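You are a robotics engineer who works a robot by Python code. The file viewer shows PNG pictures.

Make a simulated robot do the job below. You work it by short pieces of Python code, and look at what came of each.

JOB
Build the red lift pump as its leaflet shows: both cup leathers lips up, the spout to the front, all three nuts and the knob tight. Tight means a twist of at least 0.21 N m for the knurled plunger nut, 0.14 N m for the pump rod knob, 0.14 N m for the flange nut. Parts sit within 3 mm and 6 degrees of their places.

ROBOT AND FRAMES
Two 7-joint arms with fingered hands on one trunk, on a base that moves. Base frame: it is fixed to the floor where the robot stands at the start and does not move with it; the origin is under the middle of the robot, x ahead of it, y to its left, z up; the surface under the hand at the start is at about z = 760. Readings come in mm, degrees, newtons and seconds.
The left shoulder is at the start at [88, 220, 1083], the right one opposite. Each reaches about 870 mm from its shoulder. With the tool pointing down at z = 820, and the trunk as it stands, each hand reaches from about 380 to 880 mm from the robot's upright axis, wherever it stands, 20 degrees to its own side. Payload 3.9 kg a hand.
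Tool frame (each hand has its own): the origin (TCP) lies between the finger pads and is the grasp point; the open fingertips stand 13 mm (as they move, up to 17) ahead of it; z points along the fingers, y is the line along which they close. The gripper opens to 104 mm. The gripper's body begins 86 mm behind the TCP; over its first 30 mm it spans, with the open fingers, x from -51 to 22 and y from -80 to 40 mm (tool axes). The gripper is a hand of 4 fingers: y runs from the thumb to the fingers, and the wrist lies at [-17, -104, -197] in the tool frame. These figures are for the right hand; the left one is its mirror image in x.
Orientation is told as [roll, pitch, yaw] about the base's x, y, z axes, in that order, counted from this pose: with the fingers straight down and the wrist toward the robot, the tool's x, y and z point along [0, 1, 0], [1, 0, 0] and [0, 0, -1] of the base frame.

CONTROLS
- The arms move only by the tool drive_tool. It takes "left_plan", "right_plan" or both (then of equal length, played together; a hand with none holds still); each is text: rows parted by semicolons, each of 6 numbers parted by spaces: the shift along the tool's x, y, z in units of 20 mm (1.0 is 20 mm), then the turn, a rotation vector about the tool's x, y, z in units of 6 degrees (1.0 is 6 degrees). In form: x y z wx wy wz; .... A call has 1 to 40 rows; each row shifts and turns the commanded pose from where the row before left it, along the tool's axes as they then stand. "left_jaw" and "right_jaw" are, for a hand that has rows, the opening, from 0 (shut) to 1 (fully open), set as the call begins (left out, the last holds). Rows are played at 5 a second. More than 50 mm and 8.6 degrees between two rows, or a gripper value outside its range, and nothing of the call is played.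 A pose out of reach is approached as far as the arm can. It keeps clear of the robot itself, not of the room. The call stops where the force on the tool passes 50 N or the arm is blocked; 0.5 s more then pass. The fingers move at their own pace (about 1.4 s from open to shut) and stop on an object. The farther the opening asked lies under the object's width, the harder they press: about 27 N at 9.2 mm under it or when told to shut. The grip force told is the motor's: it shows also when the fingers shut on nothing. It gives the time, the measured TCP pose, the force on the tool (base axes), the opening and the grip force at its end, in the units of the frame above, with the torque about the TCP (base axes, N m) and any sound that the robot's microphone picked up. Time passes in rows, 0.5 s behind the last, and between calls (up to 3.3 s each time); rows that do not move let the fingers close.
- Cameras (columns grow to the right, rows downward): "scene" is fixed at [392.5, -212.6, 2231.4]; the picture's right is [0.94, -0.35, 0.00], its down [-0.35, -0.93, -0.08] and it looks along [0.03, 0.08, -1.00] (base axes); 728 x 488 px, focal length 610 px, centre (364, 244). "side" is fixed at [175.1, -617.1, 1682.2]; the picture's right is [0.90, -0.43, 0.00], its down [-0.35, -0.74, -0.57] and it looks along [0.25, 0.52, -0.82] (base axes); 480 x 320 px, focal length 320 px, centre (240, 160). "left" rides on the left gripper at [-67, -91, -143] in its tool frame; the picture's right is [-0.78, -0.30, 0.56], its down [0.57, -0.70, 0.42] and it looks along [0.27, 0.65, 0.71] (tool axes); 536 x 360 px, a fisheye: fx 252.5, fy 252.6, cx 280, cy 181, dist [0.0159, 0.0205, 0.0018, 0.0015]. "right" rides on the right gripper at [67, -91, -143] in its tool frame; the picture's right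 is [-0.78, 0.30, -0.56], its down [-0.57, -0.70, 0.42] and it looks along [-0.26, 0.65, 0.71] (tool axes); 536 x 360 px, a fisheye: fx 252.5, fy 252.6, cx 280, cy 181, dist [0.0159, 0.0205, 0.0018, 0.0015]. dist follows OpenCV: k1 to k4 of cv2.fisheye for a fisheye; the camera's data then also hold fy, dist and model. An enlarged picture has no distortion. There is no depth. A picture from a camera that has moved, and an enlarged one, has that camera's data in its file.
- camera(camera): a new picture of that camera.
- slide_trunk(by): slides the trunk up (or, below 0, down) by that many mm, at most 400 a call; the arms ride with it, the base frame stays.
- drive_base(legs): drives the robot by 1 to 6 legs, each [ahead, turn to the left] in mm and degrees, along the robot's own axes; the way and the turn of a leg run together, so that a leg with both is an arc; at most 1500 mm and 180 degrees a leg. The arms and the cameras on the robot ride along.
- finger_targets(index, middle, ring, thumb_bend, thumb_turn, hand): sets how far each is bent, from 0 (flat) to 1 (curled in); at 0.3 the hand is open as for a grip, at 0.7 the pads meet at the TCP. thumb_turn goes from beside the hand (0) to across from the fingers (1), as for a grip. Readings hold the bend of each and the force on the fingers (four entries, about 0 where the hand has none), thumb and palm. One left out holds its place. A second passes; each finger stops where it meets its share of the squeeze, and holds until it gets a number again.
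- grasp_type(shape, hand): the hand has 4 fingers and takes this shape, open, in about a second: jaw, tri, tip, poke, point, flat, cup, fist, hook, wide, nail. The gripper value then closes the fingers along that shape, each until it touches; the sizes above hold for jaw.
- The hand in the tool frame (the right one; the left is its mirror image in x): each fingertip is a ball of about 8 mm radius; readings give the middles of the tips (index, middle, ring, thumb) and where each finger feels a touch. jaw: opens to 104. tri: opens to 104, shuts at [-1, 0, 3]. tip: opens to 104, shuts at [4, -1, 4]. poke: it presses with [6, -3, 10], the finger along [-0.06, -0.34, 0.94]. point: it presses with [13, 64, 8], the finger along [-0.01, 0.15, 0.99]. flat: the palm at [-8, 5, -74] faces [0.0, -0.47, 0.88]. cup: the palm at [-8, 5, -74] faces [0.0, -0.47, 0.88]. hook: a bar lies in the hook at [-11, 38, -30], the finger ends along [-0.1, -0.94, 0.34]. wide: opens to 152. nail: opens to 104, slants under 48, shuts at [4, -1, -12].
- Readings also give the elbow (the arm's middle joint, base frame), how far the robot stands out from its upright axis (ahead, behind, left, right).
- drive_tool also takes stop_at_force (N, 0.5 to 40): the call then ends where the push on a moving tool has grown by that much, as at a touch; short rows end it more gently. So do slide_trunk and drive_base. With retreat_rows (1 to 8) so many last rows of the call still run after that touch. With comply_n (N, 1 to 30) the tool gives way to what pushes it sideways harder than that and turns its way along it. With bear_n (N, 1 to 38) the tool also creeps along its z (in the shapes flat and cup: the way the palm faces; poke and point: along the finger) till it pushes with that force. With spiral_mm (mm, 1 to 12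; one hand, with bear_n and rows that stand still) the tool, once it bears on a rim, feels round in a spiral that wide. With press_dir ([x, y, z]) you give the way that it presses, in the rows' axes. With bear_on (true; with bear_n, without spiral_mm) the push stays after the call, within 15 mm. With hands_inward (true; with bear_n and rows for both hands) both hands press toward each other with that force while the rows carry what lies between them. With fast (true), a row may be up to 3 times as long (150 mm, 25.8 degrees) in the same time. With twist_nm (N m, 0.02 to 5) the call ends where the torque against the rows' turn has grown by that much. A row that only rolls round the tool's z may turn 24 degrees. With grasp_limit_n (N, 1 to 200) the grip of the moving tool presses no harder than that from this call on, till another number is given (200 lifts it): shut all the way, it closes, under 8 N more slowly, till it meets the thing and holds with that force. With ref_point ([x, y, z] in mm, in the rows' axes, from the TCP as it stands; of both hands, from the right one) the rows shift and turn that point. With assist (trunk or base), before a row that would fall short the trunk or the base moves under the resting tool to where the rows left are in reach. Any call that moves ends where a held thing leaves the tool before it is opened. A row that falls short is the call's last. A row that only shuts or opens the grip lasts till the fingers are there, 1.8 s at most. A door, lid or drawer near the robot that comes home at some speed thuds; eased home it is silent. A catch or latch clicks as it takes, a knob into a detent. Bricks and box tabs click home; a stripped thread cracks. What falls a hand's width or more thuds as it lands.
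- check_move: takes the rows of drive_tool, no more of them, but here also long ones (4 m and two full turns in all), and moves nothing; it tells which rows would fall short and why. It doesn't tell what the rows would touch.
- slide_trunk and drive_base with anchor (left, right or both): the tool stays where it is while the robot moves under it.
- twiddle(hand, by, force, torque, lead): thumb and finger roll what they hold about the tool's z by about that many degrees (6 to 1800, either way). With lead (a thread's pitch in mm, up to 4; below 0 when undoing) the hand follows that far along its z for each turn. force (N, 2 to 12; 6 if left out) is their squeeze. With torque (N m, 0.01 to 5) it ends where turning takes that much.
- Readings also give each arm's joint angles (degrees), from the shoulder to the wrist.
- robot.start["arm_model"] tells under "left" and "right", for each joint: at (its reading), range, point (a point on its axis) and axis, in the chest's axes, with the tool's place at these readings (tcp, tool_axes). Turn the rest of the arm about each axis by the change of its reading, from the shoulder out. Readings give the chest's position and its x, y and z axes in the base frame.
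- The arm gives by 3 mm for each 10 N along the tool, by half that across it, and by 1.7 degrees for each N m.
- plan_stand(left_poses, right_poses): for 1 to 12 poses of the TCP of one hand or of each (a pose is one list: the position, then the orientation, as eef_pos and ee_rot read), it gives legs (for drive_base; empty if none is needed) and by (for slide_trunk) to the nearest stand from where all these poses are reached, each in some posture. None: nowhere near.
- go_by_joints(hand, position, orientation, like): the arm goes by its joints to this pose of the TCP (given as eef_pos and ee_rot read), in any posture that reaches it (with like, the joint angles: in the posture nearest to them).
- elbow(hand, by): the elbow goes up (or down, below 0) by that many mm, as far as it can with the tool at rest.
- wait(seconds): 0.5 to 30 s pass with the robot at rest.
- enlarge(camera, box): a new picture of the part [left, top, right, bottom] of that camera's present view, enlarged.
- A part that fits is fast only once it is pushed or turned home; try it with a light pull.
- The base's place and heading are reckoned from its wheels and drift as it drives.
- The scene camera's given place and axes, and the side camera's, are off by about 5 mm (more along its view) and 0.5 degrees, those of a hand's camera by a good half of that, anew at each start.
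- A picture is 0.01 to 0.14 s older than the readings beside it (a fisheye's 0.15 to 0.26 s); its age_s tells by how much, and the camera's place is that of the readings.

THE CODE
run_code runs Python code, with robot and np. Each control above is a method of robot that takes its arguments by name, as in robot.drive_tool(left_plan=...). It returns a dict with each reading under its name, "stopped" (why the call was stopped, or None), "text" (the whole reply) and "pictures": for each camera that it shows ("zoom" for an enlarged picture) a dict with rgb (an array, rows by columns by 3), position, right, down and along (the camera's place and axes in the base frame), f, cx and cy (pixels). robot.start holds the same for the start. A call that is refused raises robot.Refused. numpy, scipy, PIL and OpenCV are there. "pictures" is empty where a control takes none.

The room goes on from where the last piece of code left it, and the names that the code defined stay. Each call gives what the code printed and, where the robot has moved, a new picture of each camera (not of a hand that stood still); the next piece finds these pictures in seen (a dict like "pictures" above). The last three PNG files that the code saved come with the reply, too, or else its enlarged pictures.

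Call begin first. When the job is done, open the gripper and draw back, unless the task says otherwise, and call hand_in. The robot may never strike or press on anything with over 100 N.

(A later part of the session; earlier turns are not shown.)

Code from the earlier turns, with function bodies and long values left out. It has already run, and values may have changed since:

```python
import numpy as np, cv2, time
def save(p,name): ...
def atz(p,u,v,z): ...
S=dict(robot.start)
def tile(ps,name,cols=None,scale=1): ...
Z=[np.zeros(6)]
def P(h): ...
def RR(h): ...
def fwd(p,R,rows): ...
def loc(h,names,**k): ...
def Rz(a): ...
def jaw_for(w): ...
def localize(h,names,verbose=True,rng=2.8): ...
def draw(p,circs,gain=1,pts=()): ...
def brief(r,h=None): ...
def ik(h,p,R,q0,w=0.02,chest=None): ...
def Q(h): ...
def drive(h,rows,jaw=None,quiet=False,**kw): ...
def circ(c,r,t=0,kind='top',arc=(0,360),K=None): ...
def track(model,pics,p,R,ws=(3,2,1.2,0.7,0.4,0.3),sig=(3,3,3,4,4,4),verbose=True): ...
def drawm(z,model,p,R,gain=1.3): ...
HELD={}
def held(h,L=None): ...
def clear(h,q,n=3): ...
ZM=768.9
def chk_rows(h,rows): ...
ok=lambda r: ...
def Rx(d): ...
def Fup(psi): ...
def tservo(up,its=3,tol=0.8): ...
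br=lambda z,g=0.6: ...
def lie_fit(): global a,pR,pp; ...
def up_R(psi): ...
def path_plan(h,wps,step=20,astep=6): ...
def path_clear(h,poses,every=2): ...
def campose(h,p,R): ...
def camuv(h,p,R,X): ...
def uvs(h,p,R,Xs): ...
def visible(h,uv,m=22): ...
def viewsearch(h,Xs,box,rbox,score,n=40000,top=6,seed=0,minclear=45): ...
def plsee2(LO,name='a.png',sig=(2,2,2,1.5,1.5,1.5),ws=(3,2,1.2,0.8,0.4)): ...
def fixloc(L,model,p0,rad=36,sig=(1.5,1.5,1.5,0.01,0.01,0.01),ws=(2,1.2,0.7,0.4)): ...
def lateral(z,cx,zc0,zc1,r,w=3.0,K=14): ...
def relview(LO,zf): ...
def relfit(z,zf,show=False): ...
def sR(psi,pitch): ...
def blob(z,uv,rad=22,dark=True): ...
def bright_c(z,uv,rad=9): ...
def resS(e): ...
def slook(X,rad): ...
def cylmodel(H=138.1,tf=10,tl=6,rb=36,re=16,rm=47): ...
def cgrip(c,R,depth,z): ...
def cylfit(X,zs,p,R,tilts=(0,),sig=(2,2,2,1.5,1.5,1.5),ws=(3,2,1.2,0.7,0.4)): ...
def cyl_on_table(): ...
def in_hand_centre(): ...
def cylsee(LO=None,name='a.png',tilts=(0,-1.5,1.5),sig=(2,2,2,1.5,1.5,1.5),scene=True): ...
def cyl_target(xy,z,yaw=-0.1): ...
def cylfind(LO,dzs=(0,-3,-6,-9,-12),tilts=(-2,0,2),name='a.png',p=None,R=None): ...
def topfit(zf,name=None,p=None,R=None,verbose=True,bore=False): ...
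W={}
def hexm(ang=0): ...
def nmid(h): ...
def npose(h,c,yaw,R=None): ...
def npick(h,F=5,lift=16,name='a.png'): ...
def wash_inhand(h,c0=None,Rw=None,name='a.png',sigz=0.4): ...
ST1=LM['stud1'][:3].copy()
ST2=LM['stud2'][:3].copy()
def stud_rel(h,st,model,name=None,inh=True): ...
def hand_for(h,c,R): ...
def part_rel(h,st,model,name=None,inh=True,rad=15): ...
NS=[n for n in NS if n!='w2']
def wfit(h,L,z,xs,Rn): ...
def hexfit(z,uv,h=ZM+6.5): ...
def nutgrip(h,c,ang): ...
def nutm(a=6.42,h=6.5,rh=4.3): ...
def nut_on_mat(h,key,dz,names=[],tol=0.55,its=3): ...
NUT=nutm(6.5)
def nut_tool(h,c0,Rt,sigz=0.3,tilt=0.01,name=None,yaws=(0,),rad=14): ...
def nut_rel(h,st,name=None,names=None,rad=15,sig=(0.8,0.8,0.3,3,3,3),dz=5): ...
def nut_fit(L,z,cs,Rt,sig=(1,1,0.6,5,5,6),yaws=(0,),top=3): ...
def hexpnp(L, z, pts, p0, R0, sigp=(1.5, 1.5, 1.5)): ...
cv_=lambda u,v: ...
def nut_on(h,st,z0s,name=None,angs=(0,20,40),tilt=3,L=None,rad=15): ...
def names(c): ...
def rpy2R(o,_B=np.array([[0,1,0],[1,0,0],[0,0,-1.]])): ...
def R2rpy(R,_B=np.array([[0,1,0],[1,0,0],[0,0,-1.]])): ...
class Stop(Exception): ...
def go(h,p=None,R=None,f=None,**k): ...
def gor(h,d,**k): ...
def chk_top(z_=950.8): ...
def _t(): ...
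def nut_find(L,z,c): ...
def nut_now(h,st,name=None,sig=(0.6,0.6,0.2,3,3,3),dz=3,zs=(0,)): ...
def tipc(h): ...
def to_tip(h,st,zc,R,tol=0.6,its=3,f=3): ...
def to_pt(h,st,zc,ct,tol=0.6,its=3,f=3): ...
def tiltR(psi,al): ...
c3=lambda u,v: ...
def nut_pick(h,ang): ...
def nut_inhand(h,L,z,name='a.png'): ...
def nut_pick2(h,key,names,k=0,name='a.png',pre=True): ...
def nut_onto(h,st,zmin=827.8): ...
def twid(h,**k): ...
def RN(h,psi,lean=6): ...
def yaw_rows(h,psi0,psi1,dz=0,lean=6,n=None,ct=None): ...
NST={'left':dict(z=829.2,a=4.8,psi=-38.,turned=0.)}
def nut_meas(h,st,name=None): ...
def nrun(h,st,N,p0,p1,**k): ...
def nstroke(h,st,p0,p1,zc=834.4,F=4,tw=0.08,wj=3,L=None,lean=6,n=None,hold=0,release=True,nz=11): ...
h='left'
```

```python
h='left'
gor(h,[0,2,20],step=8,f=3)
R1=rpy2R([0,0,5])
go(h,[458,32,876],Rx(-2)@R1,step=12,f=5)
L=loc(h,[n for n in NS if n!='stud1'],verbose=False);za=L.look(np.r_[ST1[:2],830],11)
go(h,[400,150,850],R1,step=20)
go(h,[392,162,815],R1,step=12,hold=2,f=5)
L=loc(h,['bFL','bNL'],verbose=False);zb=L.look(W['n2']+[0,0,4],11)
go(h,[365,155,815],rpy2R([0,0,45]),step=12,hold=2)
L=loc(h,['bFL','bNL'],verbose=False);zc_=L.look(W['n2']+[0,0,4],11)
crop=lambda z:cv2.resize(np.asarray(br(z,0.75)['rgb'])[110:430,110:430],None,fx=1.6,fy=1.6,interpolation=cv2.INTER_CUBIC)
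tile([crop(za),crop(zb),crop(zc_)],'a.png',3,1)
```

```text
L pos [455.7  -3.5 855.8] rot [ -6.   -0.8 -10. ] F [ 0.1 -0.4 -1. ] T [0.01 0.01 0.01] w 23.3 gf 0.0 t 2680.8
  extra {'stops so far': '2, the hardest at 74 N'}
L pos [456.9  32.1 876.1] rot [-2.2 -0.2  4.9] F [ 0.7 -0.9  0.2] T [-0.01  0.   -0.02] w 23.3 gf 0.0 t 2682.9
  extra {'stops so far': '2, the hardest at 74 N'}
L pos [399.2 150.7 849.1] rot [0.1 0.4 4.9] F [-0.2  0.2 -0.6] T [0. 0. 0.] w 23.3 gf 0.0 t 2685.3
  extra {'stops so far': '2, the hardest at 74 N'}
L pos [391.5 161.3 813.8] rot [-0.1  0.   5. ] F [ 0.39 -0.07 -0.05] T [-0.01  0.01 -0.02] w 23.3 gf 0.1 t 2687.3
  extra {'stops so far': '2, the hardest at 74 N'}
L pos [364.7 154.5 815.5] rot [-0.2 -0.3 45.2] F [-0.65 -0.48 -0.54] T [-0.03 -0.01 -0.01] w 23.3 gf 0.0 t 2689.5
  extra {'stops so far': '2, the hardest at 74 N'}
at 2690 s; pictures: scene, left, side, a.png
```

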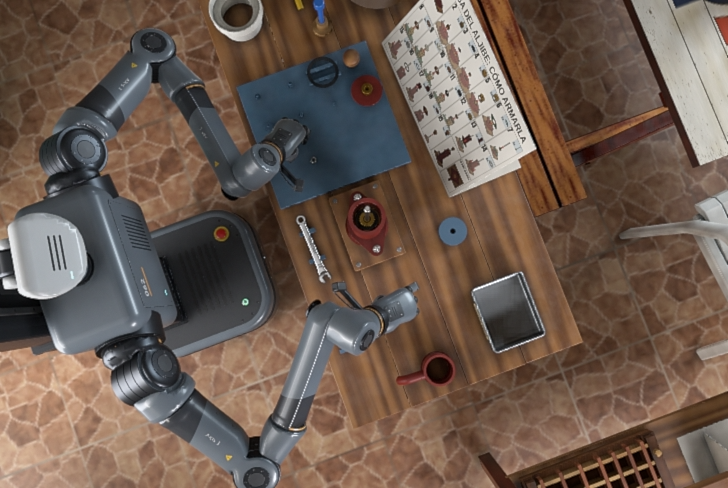

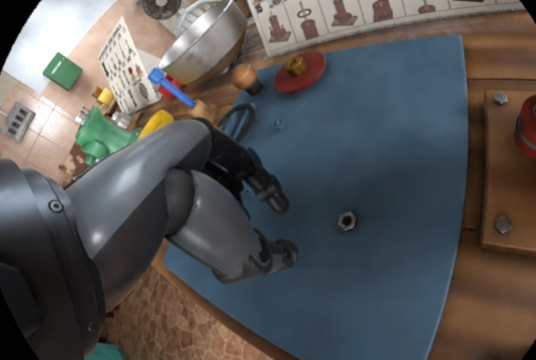

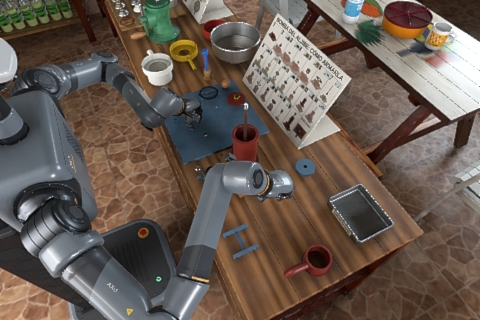

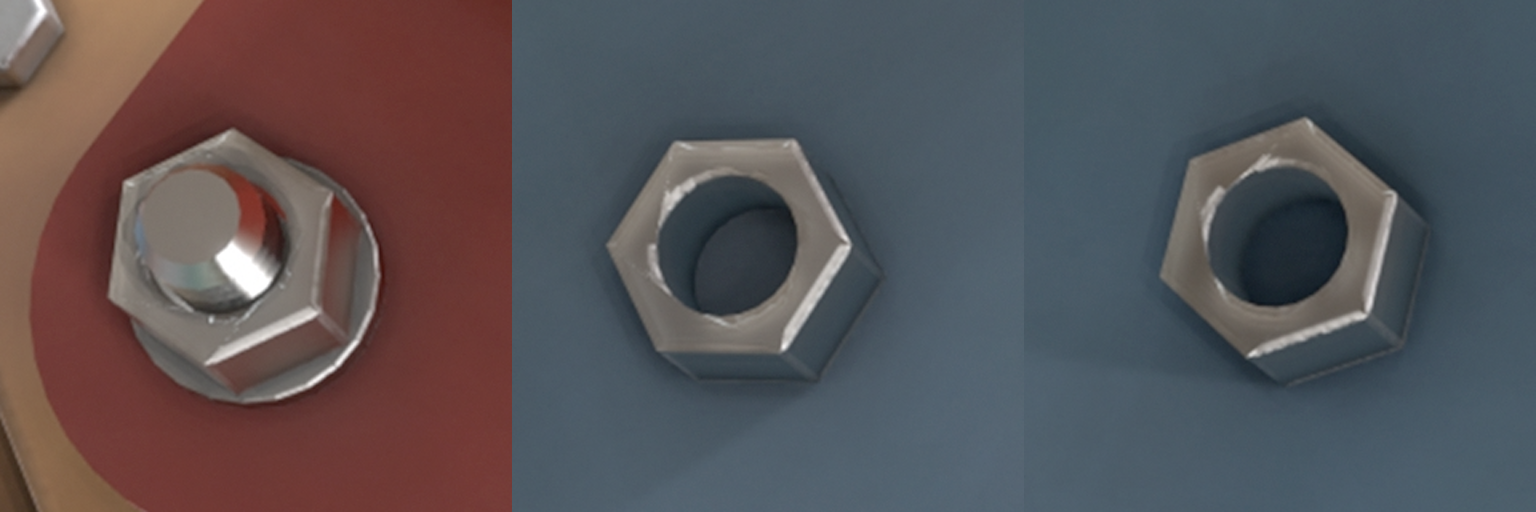

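```python
go('left',[380,230,900],rpy2R([0,0,30]),step=20)
go('left',[400,470,1010],rpy2R([0,0,25]),step=25)
h='right'
ang=31.6+60;Rg=rpy2R([0,0,ang-8]);pg=W['n2']-Rg@np.array([3.4,-2.8,0.2])
wps=[([360,-250,900],rpy2R([0,0,45])),([320,-130,900],rpy2R([0,0,82])),([325,40,870],Rg),(pg+[-10,0,55],Rg)]
rows,poses=path_plan(h,wps);print(len(rows));path_clear(h,poses,4)
q,e=ik(h,pg,Rg,np.array([60,20,-54,101,65,-71,-2.]));print(q,clear(h,q,4))
```

```text
L pos [379.2 230.2 901.7] rot [ 0.   0.  29.9] F [ 0.4  0.3 -0.2] T [-0.01  0.02 -0.03] w 23.3 gf 0.1 t 2691.6
  extra {'stops so far': '2, the hardest at 74 N'}
L pos [ 401.1  470.1 1011.9] rot [ 0.   0.1 24.9] F [-0.3 -0.4  0.6] T [-0.01 -0.01  0.04] w 23.3 gf 0.0 t 2694.4
  extra {'stops so far': '2, the hardest at 74 N'}
30
0 [ 25.  68. -20. 125.  53. -76.  43.] 0.0 [(124, 'palm', 'cyl'), (129, 'cam', 'cyl')]
4 [ 14.  72.  -7. 130.  70. -71.  19.] 0.0 [(116, 'palm', 'cyl'), (147, 'palm', 'rod')]
8 [ 11.  71.  -0. 132.  86. -73.  -4.] 0.0 [(103, 'palm', 'cyl'), (133, 'palm', 'rod')]
12 [ 23.  66. -10. 133.  93. -78. -16.] 0.0 [(63, 'palm', 'cyl'), (90, 'palm', 'rod')]
16 [ 34.  57. -23. 132.  90. -80. -16.] 0.0 [(47, 'palm', 'cyl'), (75, 'palm', 'rod')]
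20 [ 42.  47. -35. 129.  80. -78.  -9.] 0.0 [(54, 'palm', 'cyl'), (57, 'neck', 'cyl')]
24 [ 49.  37. -45. 121.  72. -76.  -5.] 0.0 [(49, 'neck', 'cyl'), (57, 'palm', 'cyl')]
28 [ 54.  27. -51. 106.  68. -72.  -9.] 0.0 [(45, 'neck', 'cyl'), (48, 'wrist', 'cyl')]
29 [ 55.  24. -52. 101.  68. -71. -10.] 0.0 [(44, 'fore', 'cyl'), (45, 'wrist', 'cyl')]
[ 53.14  23.48 -56.01  95.97  66.49 -64.7  -13.92] [(13, 'wrist', 'cyl'), (16, 'fore', 'cyl'), (23, 'neck', 'cyl'), (45, 'neck', 's1')]
at 2694 s; pictures: scene, left, side
```

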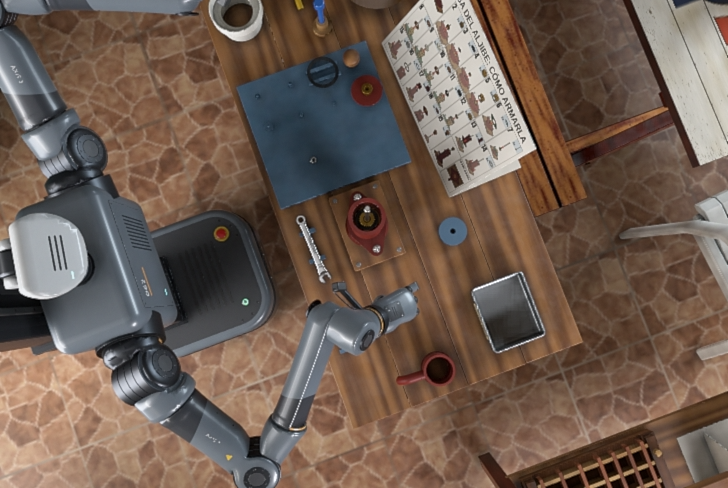

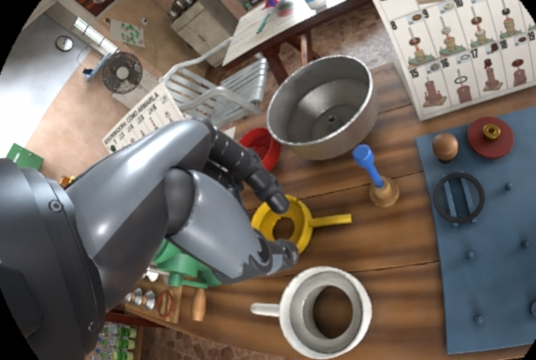

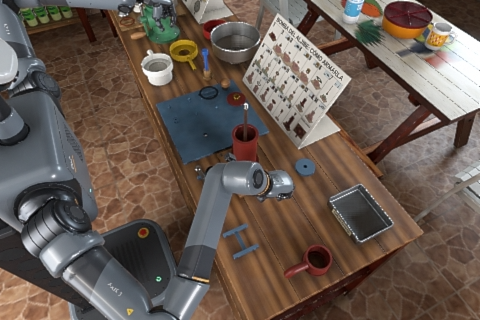

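```python
h='right'
ang=31.6;Rg=rpy2R([0,0,ang-8]);pg=W['n2']-Rg@np.array([3.4,-2.8,0.2])
wps=[([360,-250,900],rpy2R([0,0,45])),([320,-130,900],rpy2R([0,0,75])),([325,30,870],rpy2R([0,0,70])),([360,110,840],rpy2R([0,0,45])),(pg+[0,0,45],Rg)]
rows,poses=path_plan(h,wps);print(len(rows));path_clear(h,poses+[(pg+[0,0,20],Rg),(pg,Rg)],3)
print(chk_rows(h,rows))
```

```text
33
0 [ 25.  68. -20. 125.  53. -76.  43.] 0.0 [(124, 'palm', 'cyl'), (129, 'cam', 'cyl')]
3 [ 17.  71. -10. 129.  66. -71.  25.] 0.0 [(117, 'palm', 'cyl'), (149, 'palm', 'rod')]
6 [ 10.  72.  -1. 131.  79. -71.   6.] 0.0 [(116, 'palm', 'cyl'), (147, 'palm', 'rod')]
9 [ 13.  71.  -3. 133.  86. -73.  -5.] 0.0 [(91, 'palm', 'cyl'), (120, 'palm', 'rod')]
12 [ 21.  67. -10. 135.  90. -76. -10.] 0.0 [(63, 'palm', 'cyl'), (90, 'palm', 'rod')]
15 [ 29.  61. -19. 135.  88. -78. -10.] 0.0 [(50, 'palm', 'cyl'), (77, 'palm', 'rod')]
18 [ 36.  55. -30. 135.  78. -77.  -2.] 0.0 [(44, 'palm', 'cyl'), (75, 'palm', 'rod')]
21 [ 42.  47. -39. 132.  69. -77.   6.] 0.0 [(58, 'palm', 'cyl'), (67, 'neck', 'cyl')]
24 [ 46.  39. -47. 128.  57. -77.  16.] 0.0 [(69, 'neck', 'cyl'), (74, 'palm', 'cyl')]
27 [ 49.  29. -55. 120.  41. -79.  34.] 0.0 [(88, 'neck', 'cyl'), (95, 'palm', 'cyl')]
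30 [ 50.  22. -59. 112.  29. -83.  48.] 0.0 [(102, 'neck', 'cyl'), (108, 'palm', 'cyl')]
33 [ 49.  19. -62. 105.  22. -83.  58.] 0.0 [(72, 'palm', 'table'), (85, 'palm', 's1')]
34 [ 47.  19. -64. 104.  20. -80.  58.] 0.0 [(52, 'palm', 'table'), (79, 'neck', 'table')]
every row is in reach
right fingertips at the last pose, as now bent (base frame): [[406.0, 135.0, 827.0], [392.0, 108.0, 861.0], [397.0, 89.0, 869.0], [373.0, 111.0, 828.0]]
at 2694 s; pictures: scene, side
```

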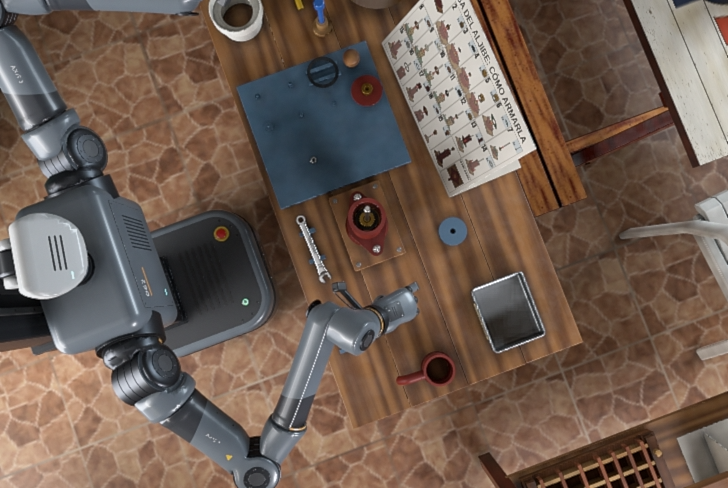

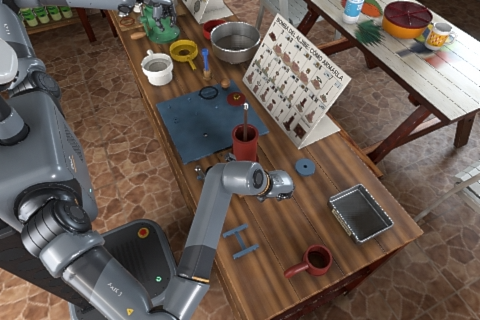

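```python
h='right'
WP_OUT=wps
r=drive(h,rows,jaw=jaw_for(24),grasp_limit_n=200,quiet=True);brief(r,h);assert not r['stopped'];print(Q(h))
p,R=nut_pick2(h,'n2',['bFL','bNL','ringin'])
```

```text
R pos [390.3 119.5 814.4] rot [-0.1 -0.2 23.5] F [-0.3  0.2 -0.1] T [-0.03  0.01  0.02] w 24.6 gf 0.1 t 2701.5
  extra {'stops so far': '2, the hardest at 74 N'}
[ 51.6  19.6 -61.6 107.2  24.2 -85.3  59.1]
R pos [391.  116.4 803.5] rot [-0.2 -0.3 23.6] F [ 0.  -0.4 -0.2] T [ 0.   -0.04 -0.02] w 24.6 gf 0.0 t 2702.1
  extra {'stops so far': '2, the hardest at 74 N'}
R pos [393.8 119.7 771.6] rot [ 0.1  0.1 23.7] F [-0.17 -0.38 -0.41] T [0.06 0.01 0.01] w 24.6 gf 0.1 t 2704.0
  extra {'stops so far': '2, the hardest at 74 N'}
  nut [389.17 120.53 768.85] 103 err [-0.01 -0.61 -4.63] ['bNL', 'ringin']
R pos [393.6 118.3 768.4] rot [ 0.1  0.1 23.7] F [-0.34  0.29  0.03] T [0.   0.   0.01] w 24.6 gf 0.0 t 2705.3
  extra {'stops so far': '2, the hardest at 74 N'}
  nut [388.6  120.98 768.83] 104 err [-1.07  0.62 -0.03] ['bNL']
R pos [393.2 118.8 768.8] rot [ 0.1  0.  23.7] F [ 0.35 -0.34  0.26] T [ 0.   -0.04  0.02] w 24.6 gf 0.1 t 2706.6
  extra {'stops so far': '2, the hardest at 74 N'}
  nut [389.41 119.97 768.59] 106 err [ 0.12 -0.14  0.04] ['bNL']
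R pos [392.9 120.2 769.3] rot [ 0.2  0.1 23.7] F [0.38 0.01 1.84] T [0.   0.03 0.  ] w 5.1 gf 2.5 t 2710.3
   touch [[4.8, 2.3, -6.1], None, None, [2.1, -9.7, -5.2]] ff [4.3, 0.0, 0.0, 0.1, 3.7]
  extra {'stops so far': '2, the hardest at 74 N'}
R pos [392.8 120.  771.8] rot [ 0.1  0.1 23.7] F [0.09 0.23 0.17] T [0.03 0.02 0.  ] w 4.7 gf 3.1 t 2711.2
   touch [[4.4, 3.1, -5.0], None, None, [1.9, -10.2, -5.0]] ff [3.2, 0.1, 0.0, 0.0, 3.4]
  extra {'stops so far': '2, the hardest at 74 N'}
   w 4.7 [[4.0, 2.8, -4.8], None, None, [2.1, -9.8, -4.7]]
   w 4.7 [[5.0, 2.8, -4.9], None, None, [1.9, -9.8, -4.6]]
   92 [387.4  120.98 771.12] tool [ 2.48 -3.59  2.4 ] tilt [-0.1  2.1] ang 34.0
   89 [387.46 120.92 771.02] tool [ 2.39 -3.55  2.51] tilt [1.2 4.5] ang 33.2
   79 [387.66 122.14 771.43] tool [ 3.43 -2.88  2.09] tilt [2.1 5.9] ang 30.0
at 2715 s; pictures: scene, right, side, b.png, a.png
```

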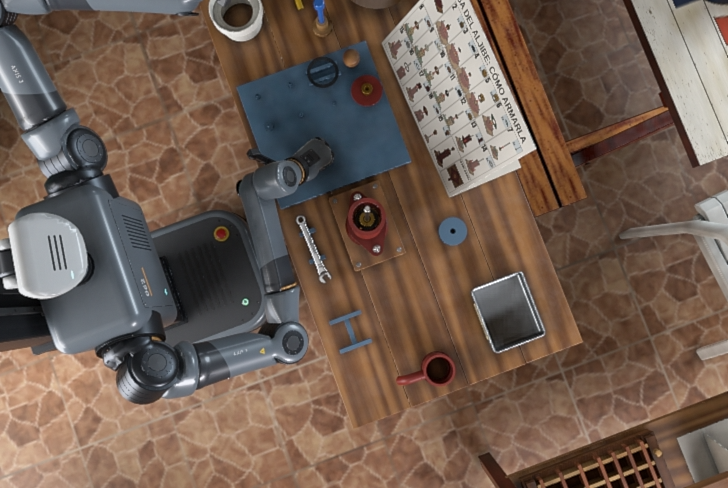

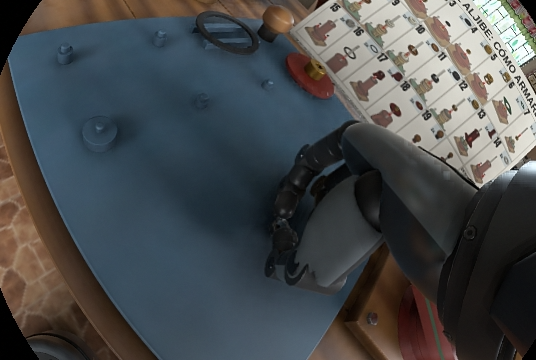

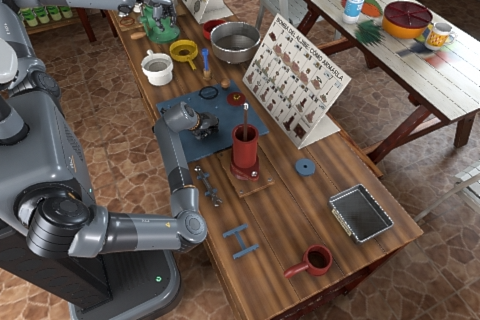

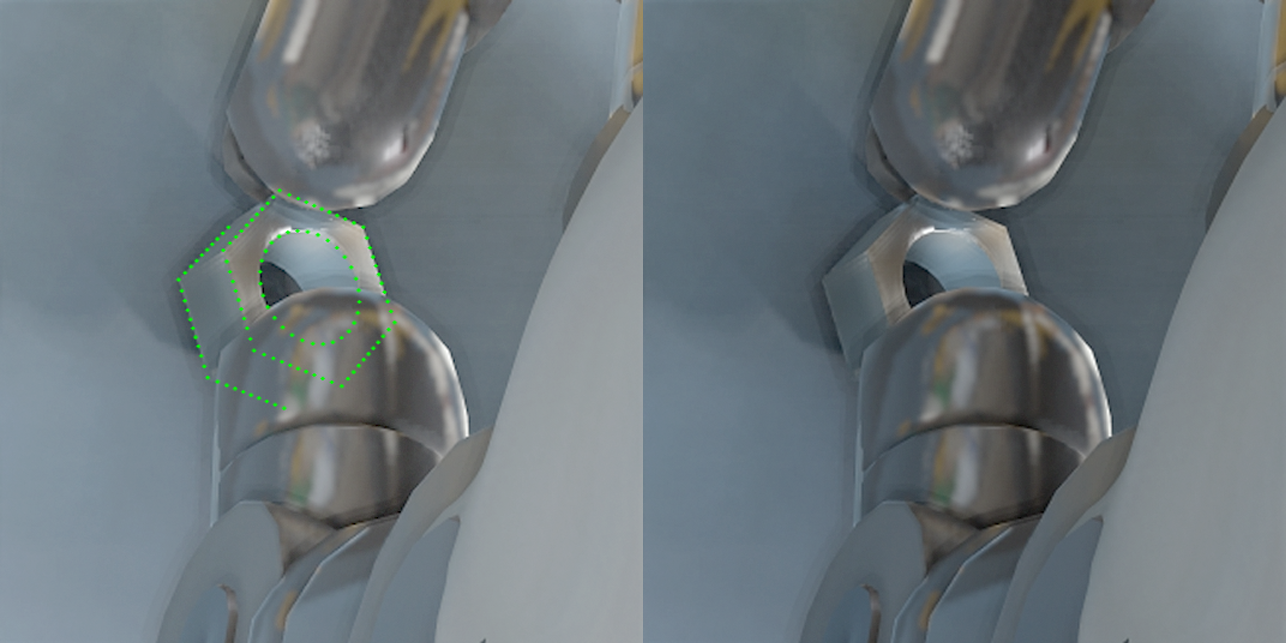

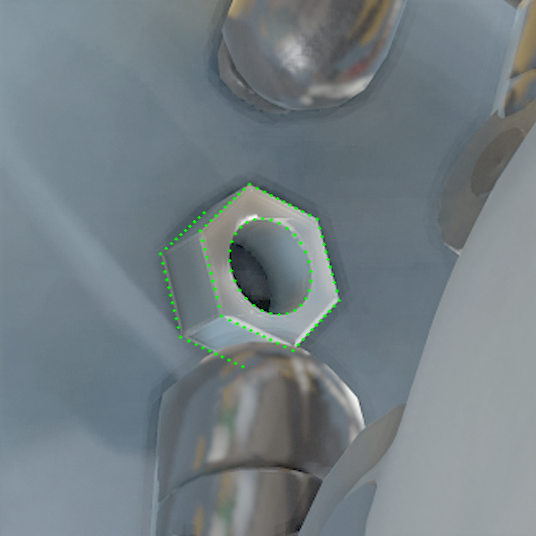

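```python
h='right'
R2=Rx(2.5)@rpy2R([0,0,0])
HELD[h]=(np.array([2.7,-3.8,2.0]),HELD[h][1])
ph=hand_for(h,ST2+[0,0,6],R2)
wps=[(P(h)+[-5,0,25],Rg),([350,100,810],rpy2R([0,0,35])),([330,20,815],rpy2R([0,0,45])),([325,-130,820],rpy2R([0,0,45])),([370,-215,830],rpy2R([0,0,25])),(ph+[-10,-60,2],R2)]
rows,poses=path_plan(h,wps);print(len(rows));path_clear(h,poses,3)
print(chk_rows(h,rows))
```

```text
28
0 [ 50.  20. -64. 106.  22. -82.  60.] 0.0 [(69, 'palm', 'table'), (87, 'palm', 's1')]
3 [ 49.  24. -63. 114.  26. -82.  54.] 0.0 [(89, 'palm', 'table'), (97, 'palm', 's1')]
6 [ 45.  33. -60. 124.  31. -79.  46.] 0.0 [(87, 'palm', 'flange'), (87, 'palm', 's1')]
9 [ 40.  43. -55. 132.  38. -75.  38.] 0.0 [(63, 'palm', 'cyl'), (72, 'palm', 'flange')]
12 [ 34.  54. -49. 137.  43. -71.  33.] 0.0 [(35, 'palm', 'cyl'), (61, 'palm', 'flange')]
15 [ 26.  64. -40. 141.  50. -65.  28.] 0.0 [(32, 'palm', 'cyl'), (61, 'palm', 'flange')]
18 [ 19.  74. -32. 141.  56. -59.  25.] 0.0 [(47, 'palm', 'cyl'), (70, 'palm', 'flange')]
21 [ 15.  77. -26. 138.  55. -59.  32.] 0.0 [(71, 'palm', 'cyl'), (80, 'palm', 's2')]
24 [ 21.  71. -29. 132.  48. -67.  45.] 0.0 [(73, 'palm', 'cyl'), (80, 'palm', 's2')]
27 [ 31.  62. -35. 124.  41. -77.  58.] 0.0 [(62, 'cam', 'cyl'), (67, 'palm', 'cyl')]
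every row is in reach
right fingertips at the last pose, as now bent (base frame): [[457.0, -194.0, 857.0], [447.0, -214.0, 897.0], [444.0, -234.0, 904.0], [435.0, -202.0, 859.0]]
at 2715 s; pictures: scene, side
```

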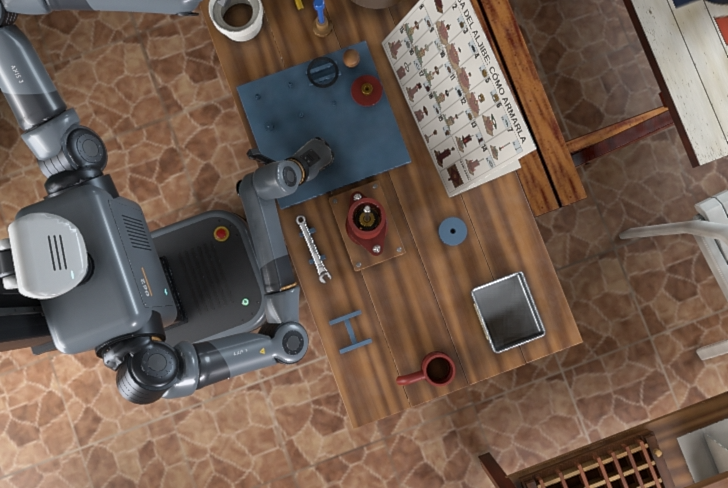

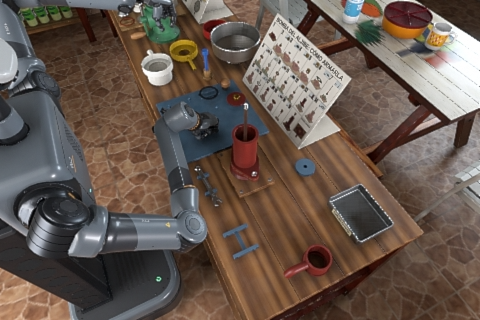

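```python
h='right'
wps=[(P(h)+[-5,0,25],Rg),([350,100,815],rpy2R([0,0,40])),([328,20,822],rpy2R([0,0,60])),([322,-130,826],rpy2R([0,0,62])),([370,-220,832],rpy2R([0,0,30])),(ph+[-10,-60,2],R2),(ph+[0,-18,2],R2)]
rows,poses=path_plan(h,wps,step=20)
q=Q(h);m=1e9
for pp_,RR_ in poses[:-3]:
    q,e=ik(h,pp_,RR_,q);m=min(m,clear(h,q,1)[0][0])
print(len(rows),m);assert m>25
r=drive(h,rows,quiet=True);brief(r,h);assert not r['stopped']
go(h,ph,R2,step=8,hold=1,f=2.5)
L=loc(h,[n for n in NS if n not in('stud1','stud2')],verbose=False);z=L.look(ST2+[0,0,8],15);print(L.n)
p,R=nut_inhand(h,L,z);print(p-ST2)
```

```text
33 34
R pos [ 459.7 -156.9  846.8] rot [2.2 0.2 0.2] F [-0.1  0.2  0. ] T [-0.01  0.   -0.02] w 4.6 gf 3.2 t 2721.7
   touch [[2.6, 2.8, -5.1], None, None, [1.0, -10.1, -4.2]] ff [3.1, 0.0, 0.1, 0.0, 3.1]
  extra {'stops so far': '2, the hardest at 74 N'}
R pos [ 460.5 -140.   845.3] rot [2.7 0.1 0.1] F [1.1 0.  0.3] T [ 0.    0.01 -0.01] w 4.6 gf 3.1 t 2722.8
   touch [[3.0, 3.2, -5.2], None, None, [1.0, -10.2, -5.6]] ff [3.1, 0.0, 0.0, 0.1, 3.0]
  extra {'stops so far': '2, the hardest at 74 N'}
['bFL', 'bNR', 'bFR']
   87 [ 455.81 -138.56  843.25] tool [ 2.37 -3.8   2.25] tilt [4.2 5.1] ang 9.1
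   87 [ 455.66 -138.47  843.34] tool [ 2.47 -3.94  2.16] tilt [ 5.6 -1.2] ang 10.6
   82 [ 455.77 -138.53  843.22] tool [ 2.4  -3.84  2.28] tilt [3.9 0.5] ang 11.5
[ 0.84 -0.67  6.51]
at 2723 s; pictures: scene, right, side, a.png
```

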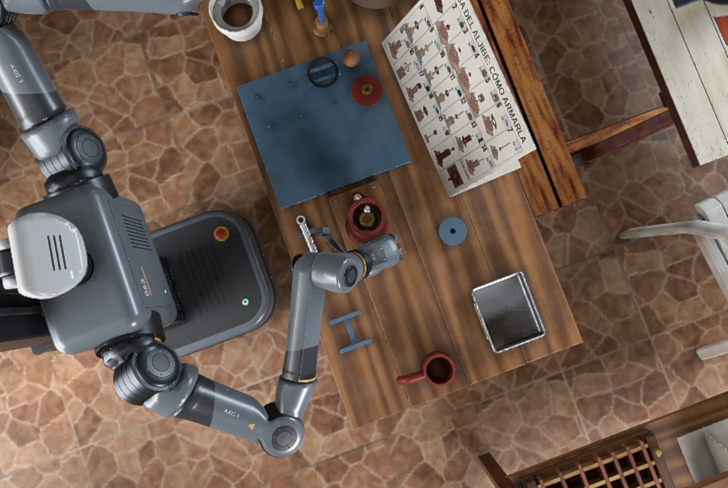

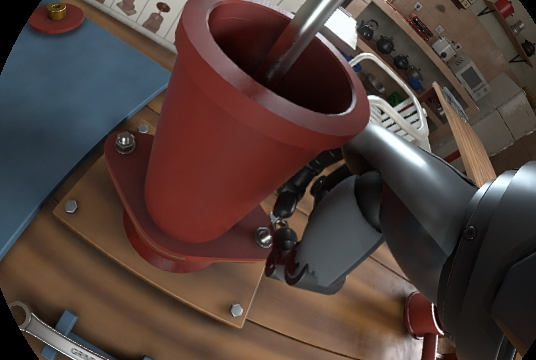

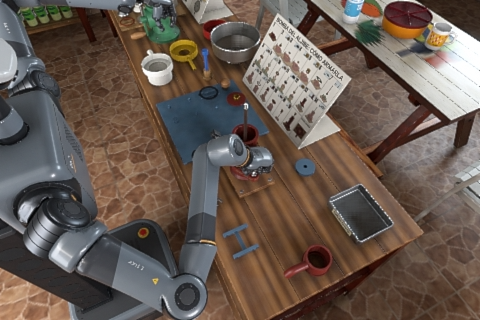

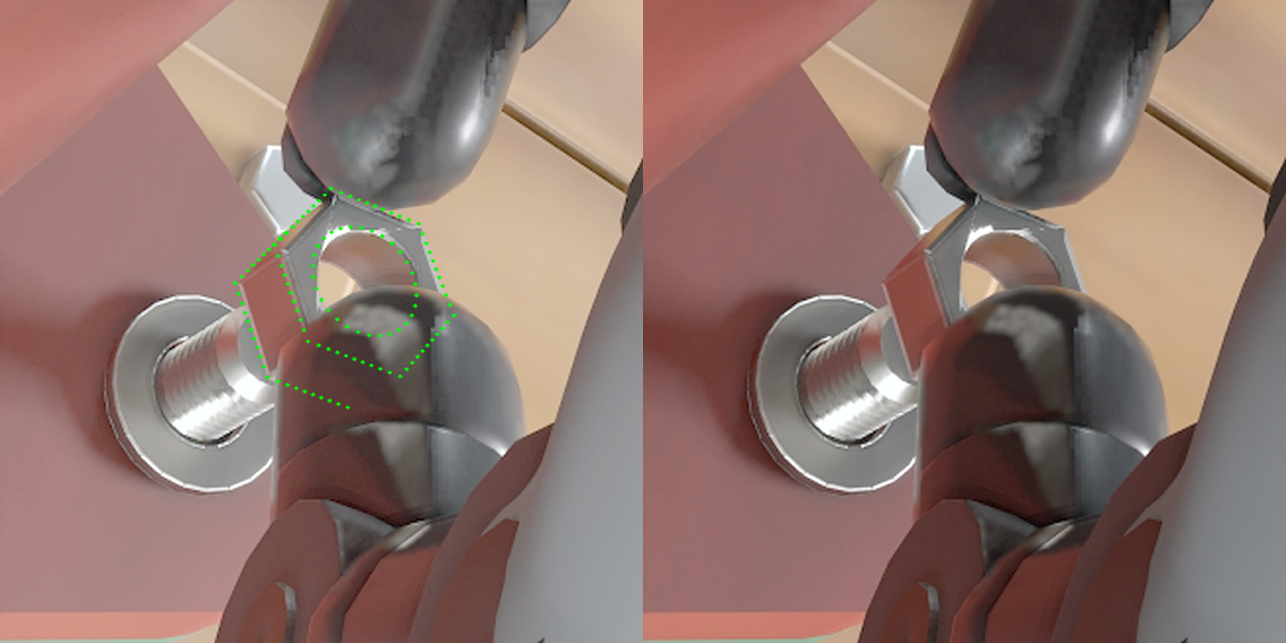

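```python
h='right'
HELD[h]=(np.array([2.6,-3.85,2.05]),L.R.T@Rx(-1)@Rz(10.5))
L,p,R,ims=nut_onto(h,ST2)
```

```text
96 [ 455.88 -138.63  843.2 ] tool [ 2.37 -3.73  2.25] tilt [-0.3  1.5] ang 10.6
  err [ 0.91 -0.74  6.47] by held [ 0.79 -0.52  6.68] hand [ 459.63 -141.09  845.33] ['stud1', 'bFL', 'bNR', 'bFR']
R pos [ 459.4 -139.5  839.5] rot [2.8 0.1 0.1] F [-0.5 -0.3  0.3] T [ 0.    0.   -0.01] w 4.6 gf 2.8 t 2724.3
   touch [[3.4, 3.2, -4.3], None, None, [0.7, -10.3, -4.7]] ff [3.1, 0.0, 0.1, 0.0, 3.0]
  extra {'stops so far': '2, the hardest at 74 N'}
   98 [ 455.   -138.16  837.82] tool [ 2.44 -3.86  2.16] tilt [1.6 0.6] ang 10.1
  err [ 0.02 -0.27  1.09] by held [ 0.03 -0.12  1.2 ] hand [ 458.87 -140.69  839.85] ['stud1', 'bNL', 'bFL', 'bNR']
R pos [ 459.9 -139.8  835. ] rot [2.8 0.1 0.1] F [-0.4 -0.2  1.2] T [-0.03 -0.03  0.  ] w 4.6 gf 2.9 t 2726.0
   touch [[4.0, 3.2, -5.4], None, None, [0.3, -10.6, -5.8]] ff [3.1, 0.0, 0.1, 0.0, 3.1]
  extra {'stops so far': '2, the hardest at 74 N'}
   93 [ 454.9  -138.67  834.16] tool [ 2.47 -3.97  2.04] tilt [1.8 0.7] ang 10.1
  err [-0.07 -0.78 -2.58] by held [ 0.05 -0.65 -2.58] hand [ 458.88 -141.22  836.07] ['stud1', 'bNL', 'bFL', 'bNR']
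R pos [ 458.2 -140.3  830.1] rot [2.8 0.1 0.1] F [ 0.34  0.15 -0.03] T [0.01 0.   0.  ] w 4.6 gf 2.4 t 2729.3
   touch [[3.4, 2.4, -5.5], None, None, [0.5, -9.9, -5.3]] ff [3.3, 0.1, 0.0, 0.0, 3.2]
  extra {'stops so far': '2, the hardest at 74 N'}
   92 [ 454.89 -138.07  828.18] tool [ 2.44 -3.79  2.02] tilt [-0.6  1.5] ang 10.2
   88 [ 454.75 -137.94  828.17] tool [ 2.57 -3.92  2.04] tilt [ 1.5 -2.8] ang 11.4
at 2730 s; pictures: scene, right, side, b.png, a.png
```

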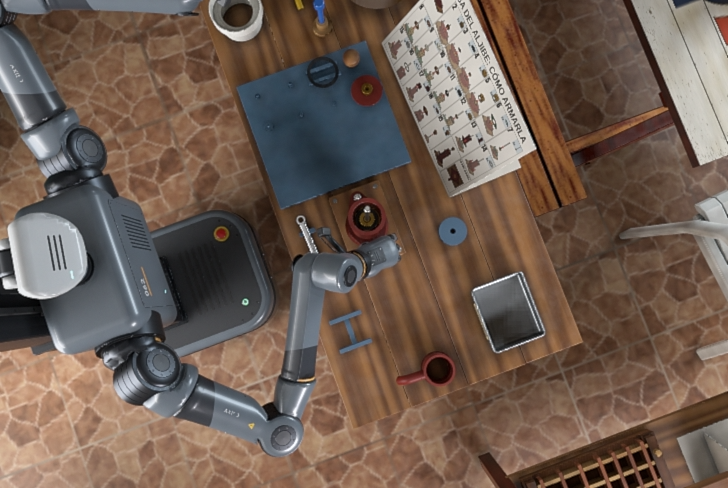

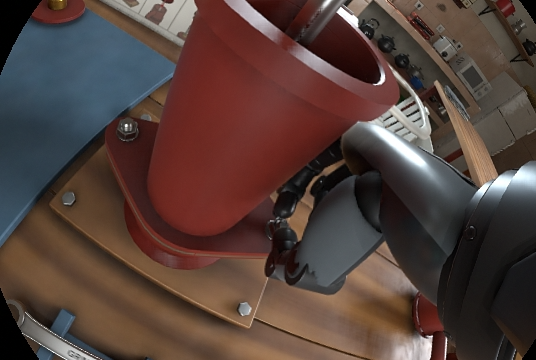

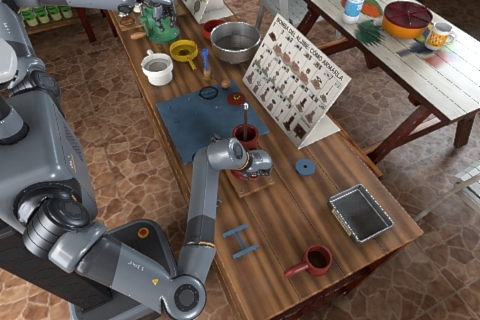

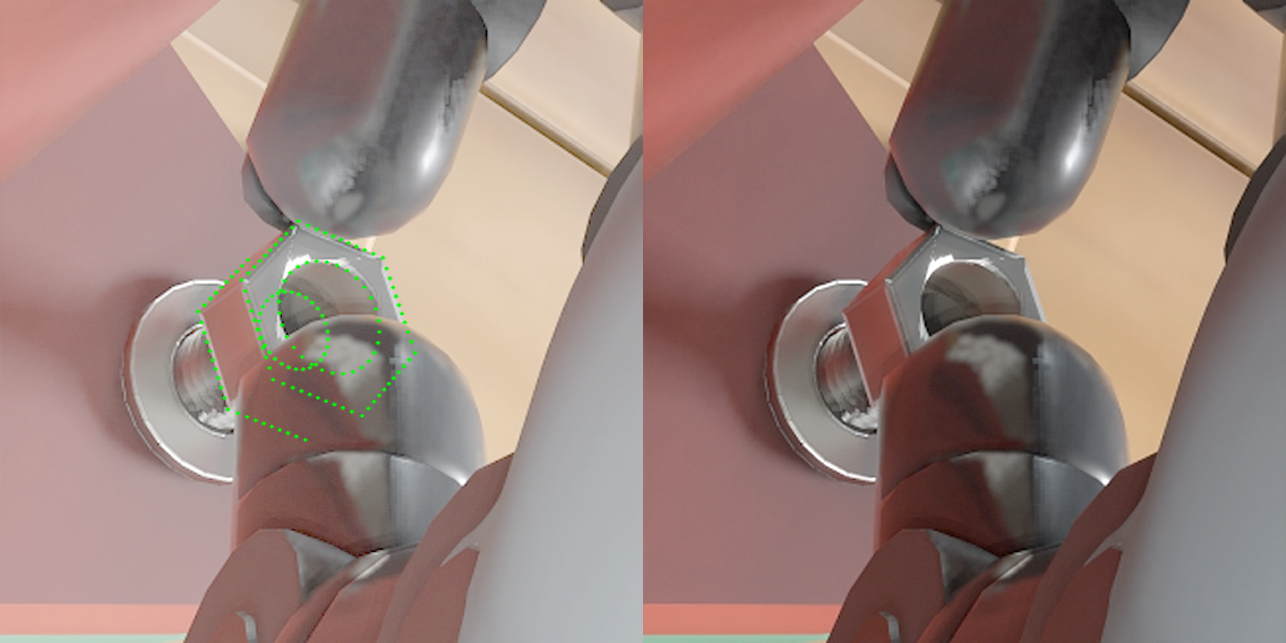

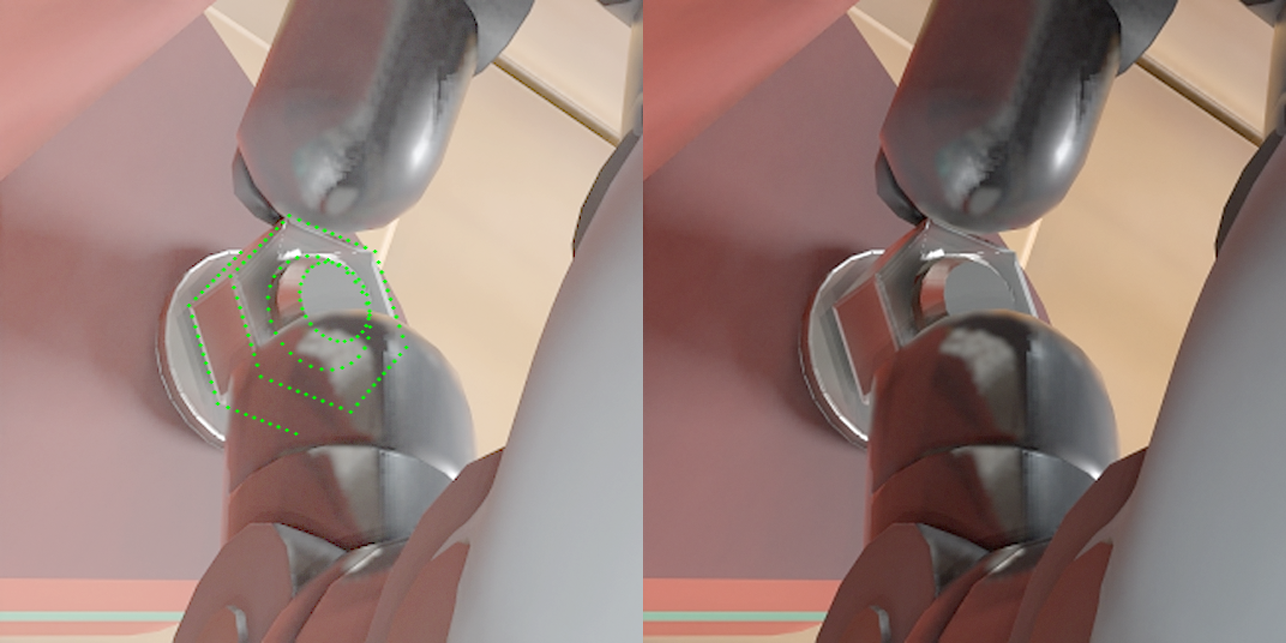

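```python
h='right'
gor(h,[0,0,14],step=1.5,f=2)
gor(h,[0,-22,4],step=8,f=3)
assert 4<S['right_gripper_width']<8
zs=slook([401.5,233,780],12)
def pegm(hb=9,ht=15,rb=5.5,rp=2.3): return [circ((0,0,hb),rb,kind='top',K=40),circ((0,0,ht),rp,kind='top',K=24)]
PG=np.array([401.5,233,ZM])
Rp=rpy2R([0,0,82])
wps=[([370,-220,832],rpy2R([0,0,30])),([322,-130,826],rpy2R([0,0,62])),([325,20,822],rpy2R([0,0,62])),([345,130,815],rpy2R([0,0,72])),(hand_for(h,PG+[-4,-4,32],Rp),Rp)]
rows,poses=path_plan(h,wps,step=20)
q=Q(h);m=1e9
for pp_,RR_ in poses[4:]:
    q,e=ik(h,pp_,RR_,q);m=min(m,clear(h,q,1)[0][0])
print(len(rows),m);assert m>25
r=drive(h,rows+Z*2,quiet=True);brief(r,h);assert not r['stopped']
L=loc(h,['ringin','bNL','bFL'],verbose=False);zp=L.look(PG+[0,0,12],18);print(L.n)
tile([draw(br(zp,0.6),[],1),draw(br(zs,0.6),[],1)],'a.png',2,1.2)
```

```text
R pos [ 459.6 -138.2  843.2] rot [2.7 0.1 0.1] F [-0.7 -0.2 -0.3] T [ 0.   -0.01  0.03] w 4.5 gf 3.0 t 2732.3
   touch [[3.8, 3.1, -4.6], None, None, [0.8, -10.2, -5.0]] ff [3.3, 0.1, 0.1, 0.1, 3.1]
  extra {'stops so far': '2, the hardest at 74 N'}
R pos [ 459.4 -163.4  846.4] rot [2.8 0.1 0.2] F [-0.7  0.6  0.2] T [-0.03  0.01 -0.02] w 4.5 gf 2.9 t 2733.5
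   touch [[2.9, 3.2, -5.4], None, None, [0.8, -10.2, -5.0]] ff [3.1, 0.0, 0.1, 0.1, 3.2]
  extra {'stops so far': '2, the hardest at 74 N'}
32 35
R pos [401.  234.9 801.4] rot [ 0.1  0.1 81.7] F [ 0.43  0.05 -0.11] T [ 0.   -0.04 -0.01] w 4.5 gf 2.9 t 2741.0
   touch [[2.9, 3.3, -3.4], None, None, [-0.3, -9.9, -4.6]] ff [3.2, 0.0, 0.0, 0.0, 3.0]
  extra {'stops so far': '2, the hardest at 74 N'}
[]
at 2742 s; pictures: scene, right, side, a.png
```

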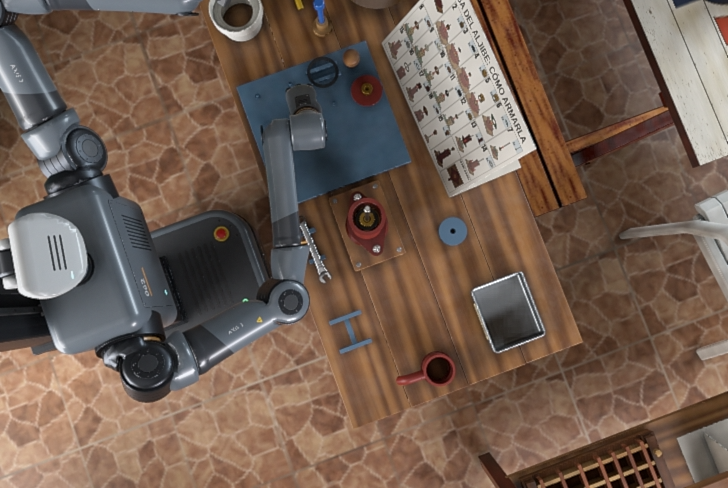

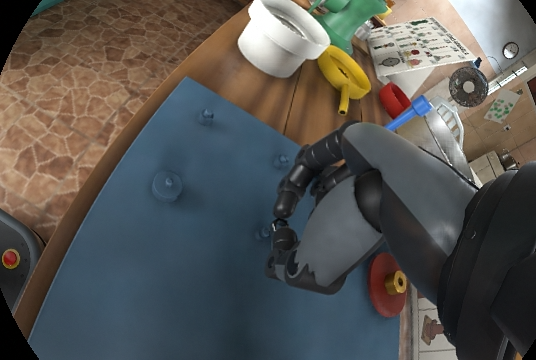

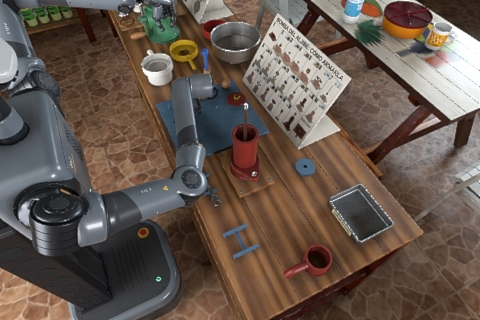

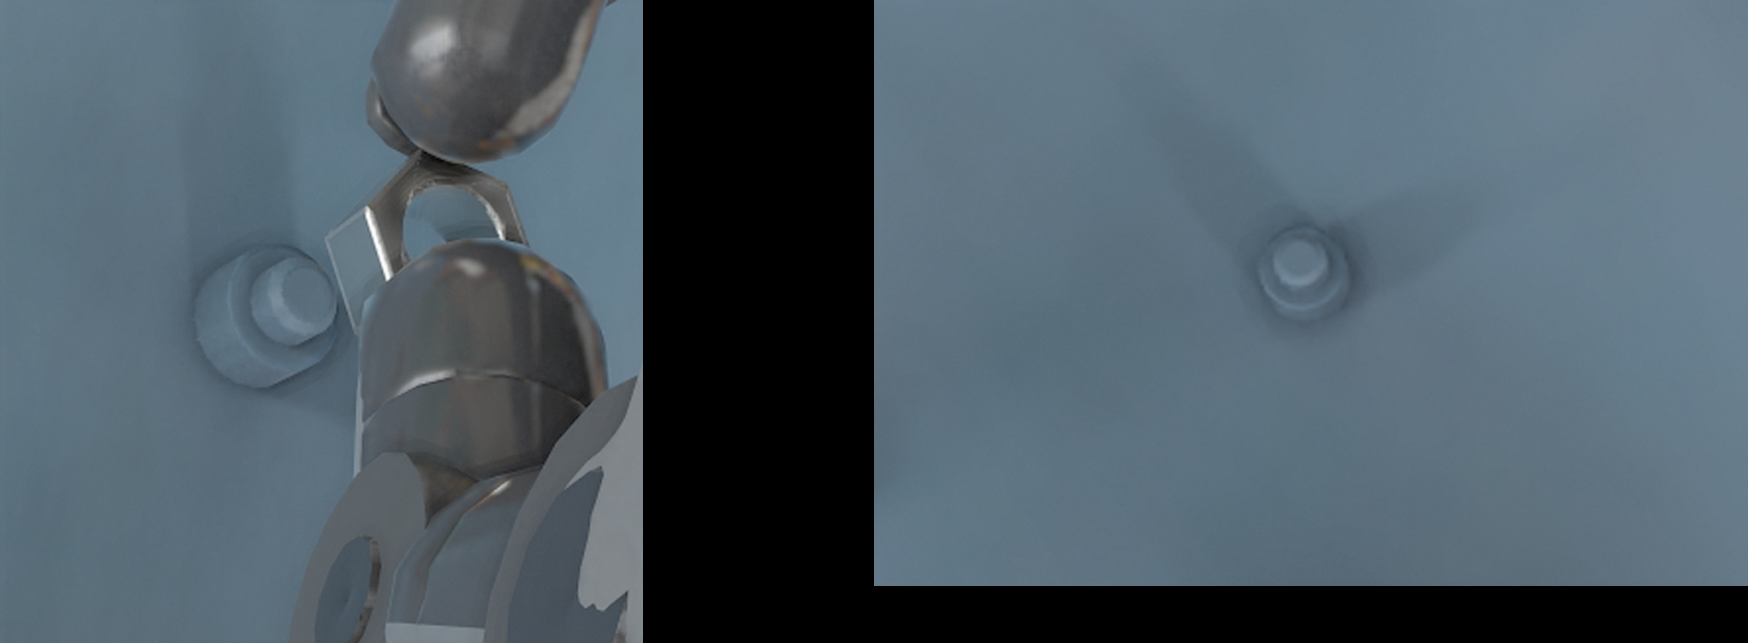

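```python
def tri2(za,ua,zb,ub):
    A=np.zeros((3,3));b=np.zeros(3)
    for z_,u_ in((za,ua),(zb,ub)):
        o=np.array(z_['position'],float);d=atz(z_,u_[0],u_[1],700.)-o;d/=np.linalg.norm(d);M=np.eye(3)-np.outer(d,d);A+=M;b+=M@o
    return np.linalg.solve(A,b)
pt=tri2(zp,(306/1.2,293/1.2),zs,(426/1.2,259/1.2));pb=tri2(zp,(285/1.2,308/1.2),zs,(430/1.2,272/1.2));print(pt,pb,atz(zp,248/1.2,325/1.2,ZM))
print(atz(zs,426/1.2,259/1.2,782),atz(zs,430/1.2,272/1.2,777))
for z_ in range(772,786,2): print(z_,atz(zp,306/1.2,293/1.2,z_)[:2],atz(zp,285/1.2,308/1.2,z_)[:2])
print(held(h,L)[0])
```

```text
[400.41 235.31 778.93] [400.27 234.59 776.04] [400.6  235.57 768.9 ]
[400.44 234.24 782.  ] [400.37 234.03 777.  ]
772 [403.78 239.04] [402.16 236.92]
774 [402.8 238. ] [401.19 235.91]
776 [401.81 236.96] [400.23 234.89]
778 [400.83 235.93] [399.27 233.88]
780 [399.85 234.89] [398.3  232.86]
782 [398.87 233.85] [397.34 231.85]
784 [397.88 232.81] [396.37 230.84]
[397.92 229.95 799.81]
at 2742 s; pictures: none, as the robot has not moved
```

```python
h='right'
PEG=[circ((0,0,6.6),5.3,kind='top',K=40),circ((0,0,0),5.7,kind='near',K=40),circ((0,0,10),2.4,kind='top',K=24)]
c0=held(h,L)[0]
gor(h,np.array([400.6,235.4,782.5])-c0,step=5,hold=2,f=2)
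L=localize(h,[],verbose=False);zp=L.look(np.array([400.5,235,779]),16)
c0,Rq=held(h,L)
qp,_=track(PEG[:2],[zp],np.array([400.5,235.3,ZM]),np.eye(3),sig=(1.5,1.5,0.1,0.01,0.01,0.01),ws=(1.2,0.7,0.4),verbose=False);print('peg',qp,LASTINL,'nut',c0)
save(cv2.resize(drawm(dict(zp,rgb=drawm(br(zp,0.6),PEG,qp,np.eye(3))),NUT,c0,Rq),None,fx=1.4,fy=1.4),'a.png')
```

```text
R pos [404.4 238.5 785.3] rot [ 0.   0.1 81.7] F [ 0.35 -0.08 -0.47] T [-0.01  0.03 -0.01] w 4.5 gf 2.9 t 2743.0
   touch [[3.2, 3.3, -3.6], None, None, [-0.3, -10.7, -4.1]] ff [3.2, 0.1, 0.0, 0.1, 3.0]
  extra {'stops so far': '2, the hardest at 74 N'}
peg [400.52 237.04 768.9 ] 35 nut [401.14 235.9  784.8 ]
at 2743 s; pictures: scene, right, side, a.png
```

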